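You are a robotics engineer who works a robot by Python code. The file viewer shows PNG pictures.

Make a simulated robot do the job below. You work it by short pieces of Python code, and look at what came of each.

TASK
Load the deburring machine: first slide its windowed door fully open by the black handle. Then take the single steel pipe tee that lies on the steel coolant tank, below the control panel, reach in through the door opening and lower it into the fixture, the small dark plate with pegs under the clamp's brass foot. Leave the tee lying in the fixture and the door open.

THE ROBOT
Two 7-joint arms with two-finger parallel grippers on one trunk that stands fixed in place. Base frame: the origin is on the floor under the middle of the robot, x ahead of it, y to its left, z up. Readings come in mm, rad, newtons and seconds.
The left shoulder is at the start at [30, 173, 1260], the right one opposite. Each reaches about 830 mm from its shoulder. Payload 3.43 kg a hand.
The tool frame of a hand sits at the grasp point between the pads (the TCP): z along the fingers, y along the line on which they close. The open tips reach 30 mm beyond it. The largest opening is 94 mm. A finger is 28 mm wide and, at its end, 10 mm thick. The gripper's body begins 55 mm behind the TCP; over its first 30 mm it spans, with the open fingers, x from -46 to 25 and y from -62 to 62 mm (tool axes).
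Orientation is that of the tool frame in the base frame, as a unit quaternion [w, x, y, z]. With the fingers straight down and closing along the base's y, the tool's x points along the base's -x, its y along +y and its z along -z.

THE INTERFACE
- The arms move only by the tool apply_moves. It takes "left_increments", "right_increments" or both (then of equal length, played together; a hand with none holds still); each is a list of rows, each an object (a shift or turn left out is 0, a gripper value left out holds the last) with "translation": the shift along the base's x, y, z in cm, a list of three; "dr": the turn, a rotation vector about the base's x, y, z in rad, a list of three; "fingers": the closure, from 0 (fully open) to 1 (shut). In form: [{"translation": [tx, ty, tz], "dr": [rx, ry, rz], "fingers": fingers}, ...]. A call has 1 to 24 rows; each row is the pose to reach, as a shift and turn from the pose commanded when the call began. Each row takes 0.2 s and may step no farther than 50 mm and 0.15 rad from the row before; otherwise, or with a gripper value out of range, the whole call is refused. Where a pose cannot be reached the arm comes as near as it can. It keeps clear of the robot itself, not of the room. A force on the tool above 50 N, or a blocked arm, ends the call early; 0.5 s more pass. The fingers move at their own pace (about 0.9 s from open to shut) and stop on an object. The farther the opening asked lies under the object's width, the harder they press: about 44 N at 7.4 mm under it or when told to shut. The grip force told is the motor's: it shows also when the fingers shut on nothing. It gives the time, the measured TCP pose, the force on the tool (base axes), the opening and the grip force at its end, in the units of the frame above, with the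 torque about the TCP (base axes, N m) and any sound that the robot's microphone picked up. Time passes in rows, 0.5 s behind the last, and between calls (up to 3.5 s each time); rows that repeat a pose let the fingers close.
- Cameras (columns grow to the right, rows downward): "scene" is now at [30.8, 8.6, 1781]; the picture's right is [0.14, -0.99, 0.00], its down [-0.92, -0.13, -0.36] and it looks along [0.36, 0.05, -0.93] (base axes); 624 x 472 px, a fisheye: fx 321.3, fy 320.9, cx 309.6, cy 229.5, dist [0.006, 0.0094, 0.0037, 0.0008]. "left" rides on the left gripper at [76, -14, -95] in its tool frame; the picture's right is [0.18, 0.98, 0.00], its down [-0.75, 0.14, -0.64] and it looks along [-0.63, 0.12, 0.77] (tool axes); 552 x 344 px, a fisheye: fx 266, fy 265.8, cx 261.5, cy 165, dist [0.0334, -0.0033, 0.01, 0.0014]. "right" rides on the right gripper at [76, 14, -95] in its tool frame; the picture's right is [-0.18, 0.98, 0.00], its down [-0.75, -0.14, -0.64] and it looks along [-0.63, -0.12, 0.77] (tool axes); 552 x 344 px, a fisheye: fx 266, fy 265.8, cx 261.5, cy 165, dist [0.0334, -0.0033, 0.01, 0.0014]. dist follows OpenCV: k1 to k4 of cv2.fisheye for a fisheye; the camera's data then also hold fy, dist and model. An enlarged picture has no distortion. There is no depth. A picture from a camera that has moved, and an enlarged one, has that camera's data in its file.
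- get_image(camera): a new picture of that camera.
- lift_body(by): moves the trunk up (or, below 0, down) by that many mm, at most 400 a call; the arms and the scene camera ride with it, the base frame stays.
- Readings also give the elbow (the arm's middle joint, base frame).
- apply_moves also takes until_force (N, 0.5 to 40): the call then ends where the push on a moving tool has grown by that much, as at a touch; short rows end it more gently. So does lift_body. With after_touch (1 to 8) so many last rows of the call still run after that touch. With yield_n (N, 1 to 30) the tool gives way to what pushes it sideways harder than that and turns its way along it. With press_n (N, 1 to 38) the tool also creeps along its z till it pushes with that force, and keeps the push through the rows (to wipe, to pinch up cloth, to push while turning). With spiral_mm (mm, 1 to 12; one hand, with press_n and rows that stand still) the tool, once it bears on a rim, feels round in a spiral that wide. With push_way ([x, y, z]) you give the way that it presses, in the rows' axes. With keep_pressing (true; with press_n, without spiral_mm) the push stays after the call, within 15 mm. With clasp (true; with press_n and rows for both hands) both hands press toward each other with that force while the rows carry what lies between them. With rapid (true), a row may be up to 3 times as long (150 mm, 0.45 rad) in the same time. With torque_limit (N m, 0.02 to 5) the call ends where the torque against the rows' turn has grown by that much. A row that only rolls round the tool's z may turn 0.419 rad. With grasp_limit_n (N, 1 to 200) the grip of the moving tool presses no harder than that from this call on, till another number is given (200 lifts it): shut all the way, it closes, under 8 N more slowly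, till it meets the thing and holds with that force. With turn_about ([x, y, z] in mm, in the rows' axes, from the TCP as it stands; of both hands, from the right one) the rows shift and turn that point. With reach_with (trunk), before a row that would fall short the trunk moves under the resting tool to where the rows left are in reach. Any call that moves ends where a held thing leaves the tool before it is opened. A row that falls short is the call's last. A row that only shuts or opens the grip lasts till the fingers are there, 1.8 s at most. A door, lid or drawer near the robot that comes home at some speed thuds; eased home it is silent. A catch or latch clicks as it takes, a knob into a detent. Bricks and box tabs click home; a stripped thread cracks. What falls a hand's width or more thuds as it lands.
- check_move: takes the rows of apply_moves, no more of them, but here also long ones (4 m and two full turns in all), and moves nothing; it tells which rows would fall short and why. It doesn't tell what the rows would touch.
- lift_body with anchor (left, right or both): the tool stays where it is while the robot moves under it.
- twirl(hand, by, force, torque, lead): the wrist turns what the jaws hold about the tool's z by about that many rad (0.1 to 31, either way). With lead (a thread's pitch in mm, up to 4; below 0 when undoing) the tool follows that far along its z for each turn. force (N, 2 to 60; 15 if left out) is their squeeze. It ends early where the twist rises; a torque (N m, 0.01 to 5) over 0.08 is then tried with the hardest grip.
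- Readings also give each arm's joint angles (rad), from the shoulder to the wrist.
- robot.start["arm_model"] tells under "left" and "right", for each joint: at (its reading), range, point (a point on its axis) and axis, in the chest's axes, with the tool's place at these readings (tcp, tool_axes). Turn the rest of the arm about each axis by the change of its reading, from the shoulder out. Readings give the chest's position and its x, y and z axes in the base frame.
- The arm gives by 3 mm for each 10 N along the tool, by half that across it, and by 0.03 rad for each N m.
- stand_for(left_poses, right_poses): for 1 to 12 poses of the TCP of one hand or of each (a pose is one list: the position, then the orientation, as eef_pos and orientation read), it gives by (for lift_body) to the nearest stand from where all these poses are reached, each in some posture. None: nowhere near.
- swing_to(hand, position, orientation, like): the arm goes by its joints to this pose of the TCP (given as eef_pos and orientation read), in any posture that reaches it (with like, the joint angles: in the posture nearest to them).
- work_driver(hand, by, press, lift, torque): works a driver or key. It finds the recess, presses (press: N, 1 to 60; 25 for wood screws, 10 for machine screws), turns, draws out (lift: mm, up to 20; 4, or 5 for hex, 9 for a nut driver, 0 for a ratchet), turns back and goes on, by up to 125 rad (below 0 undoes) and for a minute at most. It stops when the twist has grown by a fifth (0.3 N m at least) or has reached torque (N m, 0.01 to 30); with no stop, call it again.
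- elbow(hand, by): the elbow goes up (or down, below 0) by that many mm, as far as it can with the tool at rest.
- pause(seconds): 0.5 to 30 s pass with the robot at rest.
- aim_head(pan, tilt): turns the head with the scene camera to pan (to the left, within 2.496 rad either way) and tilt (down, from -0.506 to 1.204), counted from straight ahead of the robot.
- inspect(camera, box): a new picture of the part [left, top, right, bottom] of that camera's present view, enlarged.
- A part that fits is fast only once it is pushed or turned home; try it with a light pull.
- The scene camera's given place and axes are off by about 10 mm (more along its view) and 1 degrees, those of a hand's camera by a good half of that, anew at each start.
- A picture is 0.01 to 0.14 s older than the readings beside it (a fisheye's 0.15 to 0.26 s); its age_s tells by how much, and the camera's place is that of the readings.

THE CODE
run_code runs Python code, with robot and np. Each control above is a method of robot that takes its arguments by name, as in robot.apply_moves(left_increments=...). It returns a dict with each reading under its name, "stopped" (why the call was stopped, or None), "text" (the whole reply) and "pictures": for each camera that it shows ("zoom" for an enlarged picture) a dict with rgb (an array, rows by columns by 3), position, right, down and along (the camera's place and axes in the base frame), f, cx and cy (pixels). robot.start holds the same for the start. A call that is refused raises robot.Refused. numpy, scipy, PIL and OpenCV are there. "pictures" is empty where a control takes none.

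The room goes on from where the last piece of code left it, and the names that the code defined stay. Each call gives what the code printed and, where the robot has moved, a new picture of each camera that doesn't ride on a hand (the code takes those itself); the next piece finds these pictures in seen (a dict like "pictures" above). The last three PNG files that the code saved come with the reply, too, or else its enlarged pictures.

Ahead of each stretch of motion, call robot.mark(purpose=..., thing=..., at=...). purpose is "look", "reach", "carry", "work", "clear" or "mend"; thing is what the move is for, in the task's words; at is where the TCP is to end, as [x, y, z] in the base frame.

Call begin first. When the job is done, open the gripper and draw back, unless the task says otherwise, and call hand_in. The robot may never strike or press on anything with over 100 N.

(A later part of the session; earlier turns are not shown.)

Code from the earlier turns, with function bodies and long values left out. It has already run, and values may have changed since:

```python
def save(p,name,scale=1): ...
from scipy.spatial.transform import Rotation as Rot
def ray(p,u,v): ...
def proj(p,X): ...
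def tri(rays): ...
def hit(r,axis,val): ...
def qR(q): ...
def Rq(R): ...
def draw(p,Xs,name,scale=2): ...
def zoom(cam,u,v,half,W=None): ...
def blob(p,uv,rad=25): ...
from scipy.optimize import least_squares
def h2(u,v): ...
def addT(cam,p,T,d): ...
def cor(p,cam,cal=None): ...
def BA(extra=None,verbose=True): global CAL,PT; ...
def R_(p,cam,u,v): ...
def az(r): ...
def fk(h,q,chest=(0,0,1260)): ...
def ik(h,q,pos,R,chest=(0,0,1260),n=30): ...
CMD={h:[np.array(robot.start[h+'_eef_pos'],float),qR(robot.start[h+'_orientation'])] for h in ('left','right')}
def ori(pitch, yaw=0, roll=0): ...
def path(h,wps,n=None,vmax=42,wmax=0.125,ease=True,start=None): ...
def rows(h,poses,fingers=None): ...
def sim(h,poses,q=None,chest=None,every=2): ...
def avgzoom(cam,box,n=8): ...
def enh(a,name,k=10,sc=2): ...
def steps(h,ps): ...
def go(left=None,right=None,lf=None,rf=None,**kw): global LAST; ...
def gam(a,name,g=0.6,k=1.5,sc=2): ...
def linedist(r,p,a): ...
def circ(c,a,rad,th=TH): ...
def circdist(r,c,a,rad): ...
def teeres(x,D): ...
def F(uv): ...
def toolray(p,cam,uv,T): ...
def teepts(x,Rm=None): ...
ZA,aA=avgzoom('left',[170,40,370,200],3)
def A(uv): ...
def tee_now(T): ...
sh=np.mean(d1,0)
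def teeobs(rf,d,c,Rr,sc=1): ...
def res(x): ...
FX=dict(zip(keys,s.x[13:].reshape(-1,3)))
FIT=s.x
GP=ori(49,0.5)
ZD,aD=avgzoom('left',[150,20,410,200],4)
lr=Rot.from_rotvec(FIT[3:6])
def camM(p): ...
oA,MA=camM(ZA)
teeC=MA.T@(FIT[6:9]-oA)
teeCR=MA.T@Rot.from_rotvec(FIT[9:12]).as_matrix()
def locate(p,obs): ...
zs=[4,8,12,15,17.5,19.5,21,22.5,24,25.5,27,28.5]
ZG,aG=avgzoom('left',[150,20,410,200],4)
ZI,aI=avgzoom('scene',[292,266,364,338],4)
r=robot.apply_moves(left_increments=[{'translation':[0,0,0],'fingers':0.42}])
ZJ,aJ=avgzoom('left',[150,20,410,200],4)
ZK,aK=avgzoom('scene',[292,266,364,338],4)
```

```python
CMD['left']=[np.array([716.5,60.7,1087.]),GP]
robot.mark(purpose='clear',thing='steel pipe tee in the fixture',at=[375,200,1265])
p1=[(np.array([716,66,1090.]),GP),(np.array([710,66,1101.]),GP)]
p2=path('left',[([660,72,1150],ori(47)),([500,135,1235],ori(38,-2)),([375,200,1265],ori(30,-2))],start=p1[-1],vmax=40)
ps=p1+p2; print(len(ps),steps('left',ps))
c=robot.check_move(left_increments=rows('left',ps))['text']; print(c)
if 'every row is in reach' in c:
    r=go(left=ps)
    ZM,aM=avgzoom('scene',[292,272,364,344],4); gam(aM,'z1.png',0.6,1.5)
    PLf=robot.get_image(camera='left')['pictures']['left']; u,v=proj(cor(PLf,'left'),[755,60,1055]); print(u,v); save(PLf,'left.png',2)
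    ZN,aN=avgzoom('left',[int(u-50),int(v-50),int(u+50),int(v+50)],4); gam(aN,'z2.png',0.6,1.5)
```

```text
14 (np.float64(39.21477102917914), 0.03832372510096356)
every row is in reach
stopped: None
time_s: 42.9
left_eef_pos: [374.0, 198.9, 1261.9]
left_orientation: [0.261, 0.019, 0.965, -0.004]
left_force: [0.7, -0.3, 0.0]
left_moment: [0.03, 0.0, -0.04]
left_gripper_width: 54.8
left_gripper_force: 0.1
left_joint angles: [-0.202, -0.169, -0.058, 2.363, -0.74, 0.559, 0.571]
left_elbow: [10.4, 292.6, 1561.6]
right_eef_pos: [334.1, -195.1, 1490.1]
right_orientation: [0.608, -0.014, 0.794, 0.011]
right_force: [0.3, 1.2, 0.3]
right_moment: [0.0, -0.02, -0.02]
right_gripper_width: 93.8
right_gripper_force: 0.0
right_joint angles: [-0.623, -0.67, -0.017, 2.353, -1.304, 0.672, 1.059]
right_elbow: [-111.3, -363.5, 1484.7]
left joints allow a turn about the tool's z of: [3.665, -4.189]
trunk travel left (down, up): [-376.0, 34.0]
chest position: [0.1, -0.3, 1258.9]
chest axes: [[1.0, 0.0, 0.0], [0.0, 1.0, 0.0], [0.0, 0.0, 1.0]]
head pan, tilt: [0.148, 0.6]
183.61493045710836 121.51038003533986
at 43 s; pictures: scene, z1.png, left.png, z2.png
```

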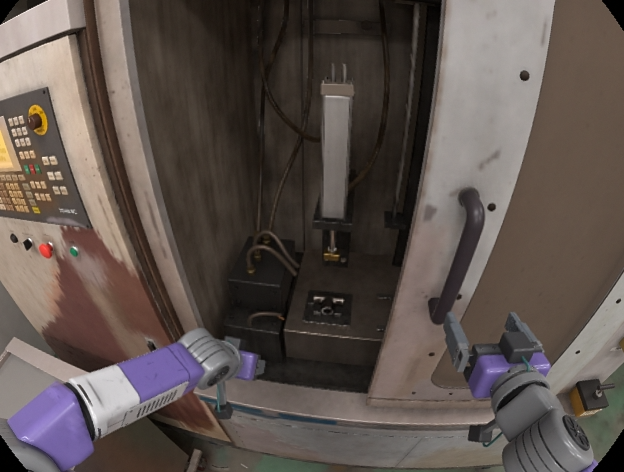

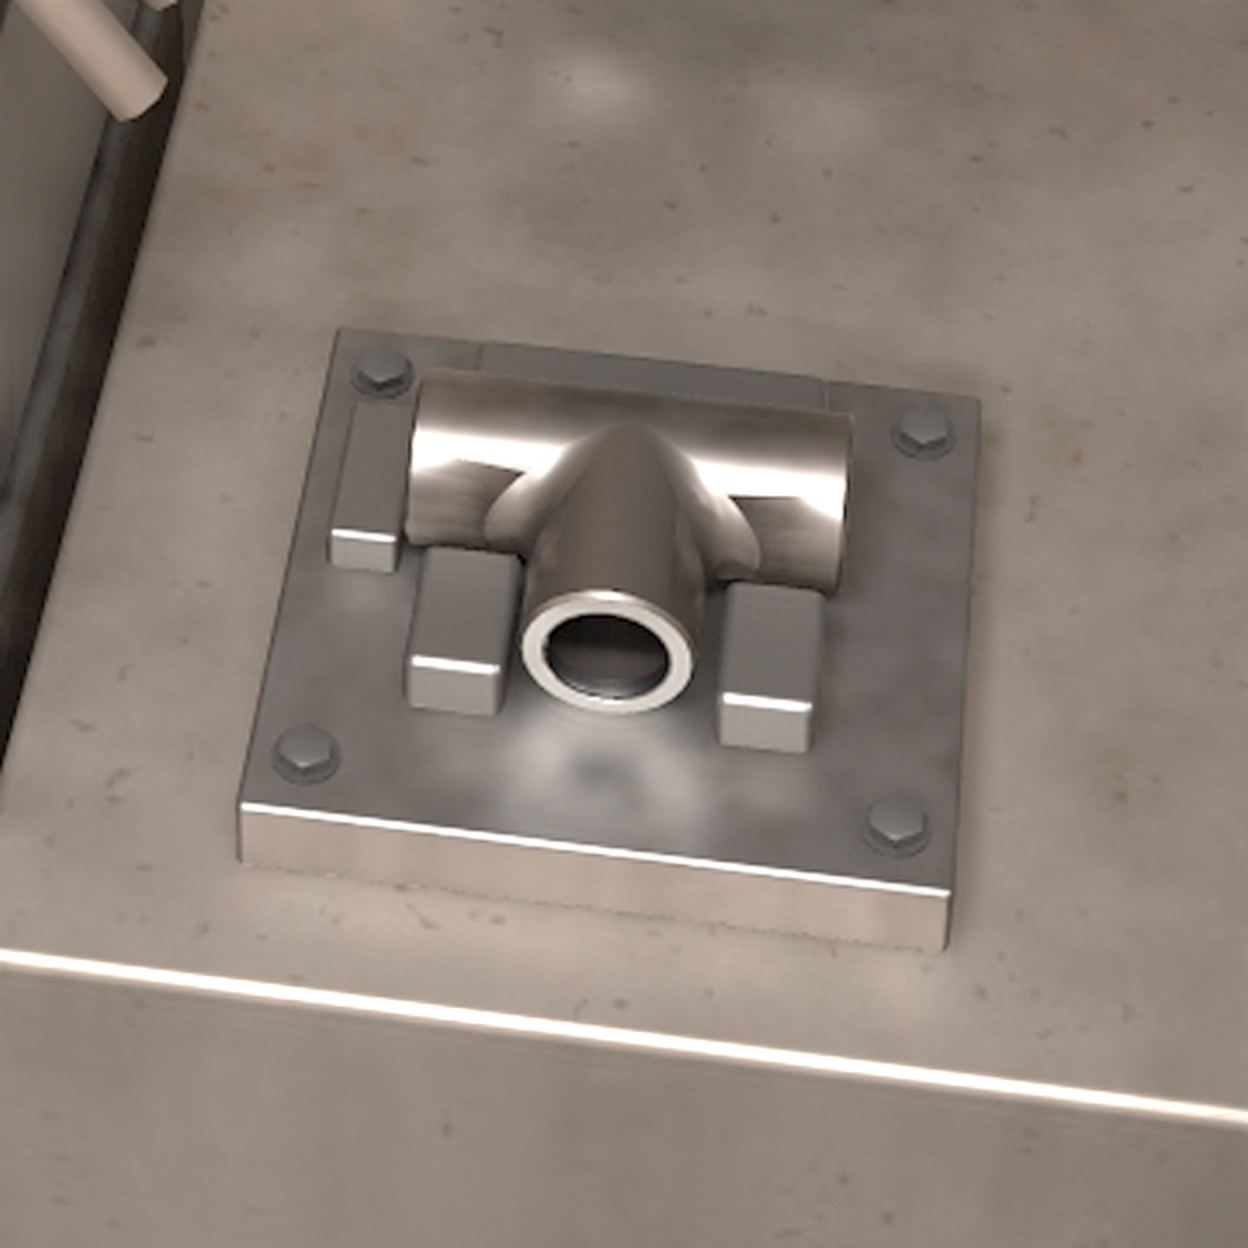

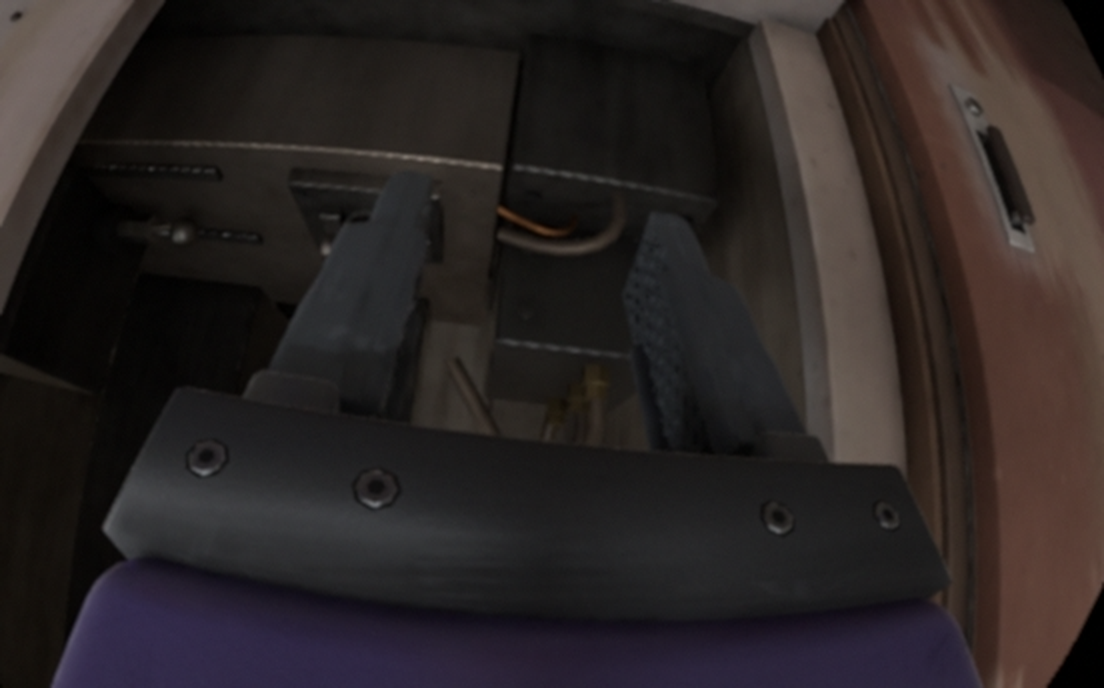

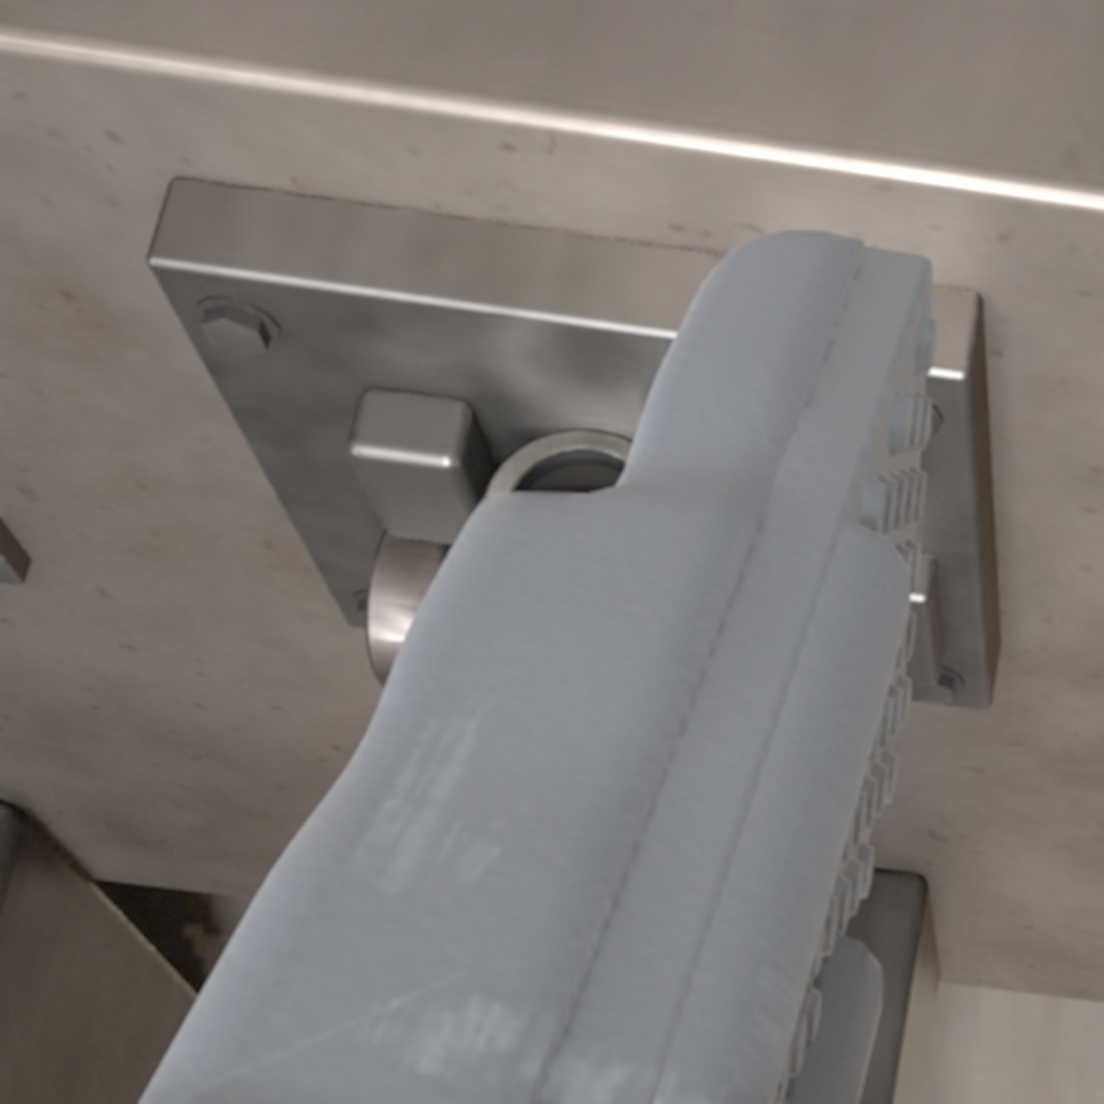

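```python
so=FIT[:3]+sh+(hit(F((981,400)),2,1035)-hit(R_(ZM,'scene',*h2(982,398)),2,1035))
def Sm(uv): o,d=R_(ZM,'scene',*h2(*uv)); return o+so,d
TM={'run':[(440,368),(640,390),(840,412),(420,546),(830,589)],'bore':[(542,650),(671,660),(608,612),(605,699)],'brim':[(519,645),(696,660),(610,589)],'r+':[(412,450)],'r-':[(849,500)]}
s=least_squares(lambda x: teeobs(Sm,TM,np.array([x[0],x[1],1060.6]),Rot.from_euler('yz',x[2:])),[766,61,0,0],x_scale=[1,1,.02,.02])
print(s.x[:2],np.degrees(s.x[2:]),np.abs(s.fun).max())
P5=robot.get_image(camera='scene')['pictures']['scene']
print('door travel',272.6-hit(R_(P5,'scene',*blob(P5,(491,207),12)),0,470.3)[1])
```

```text
[765.905  61.496] [ 0.215 -0.067] 0.7943946115711072
door travel 473.0046865171844
at 43 s; pictures: none, as the robot has not moved
```

Request:
hand_in()

```text
Handed in.
```

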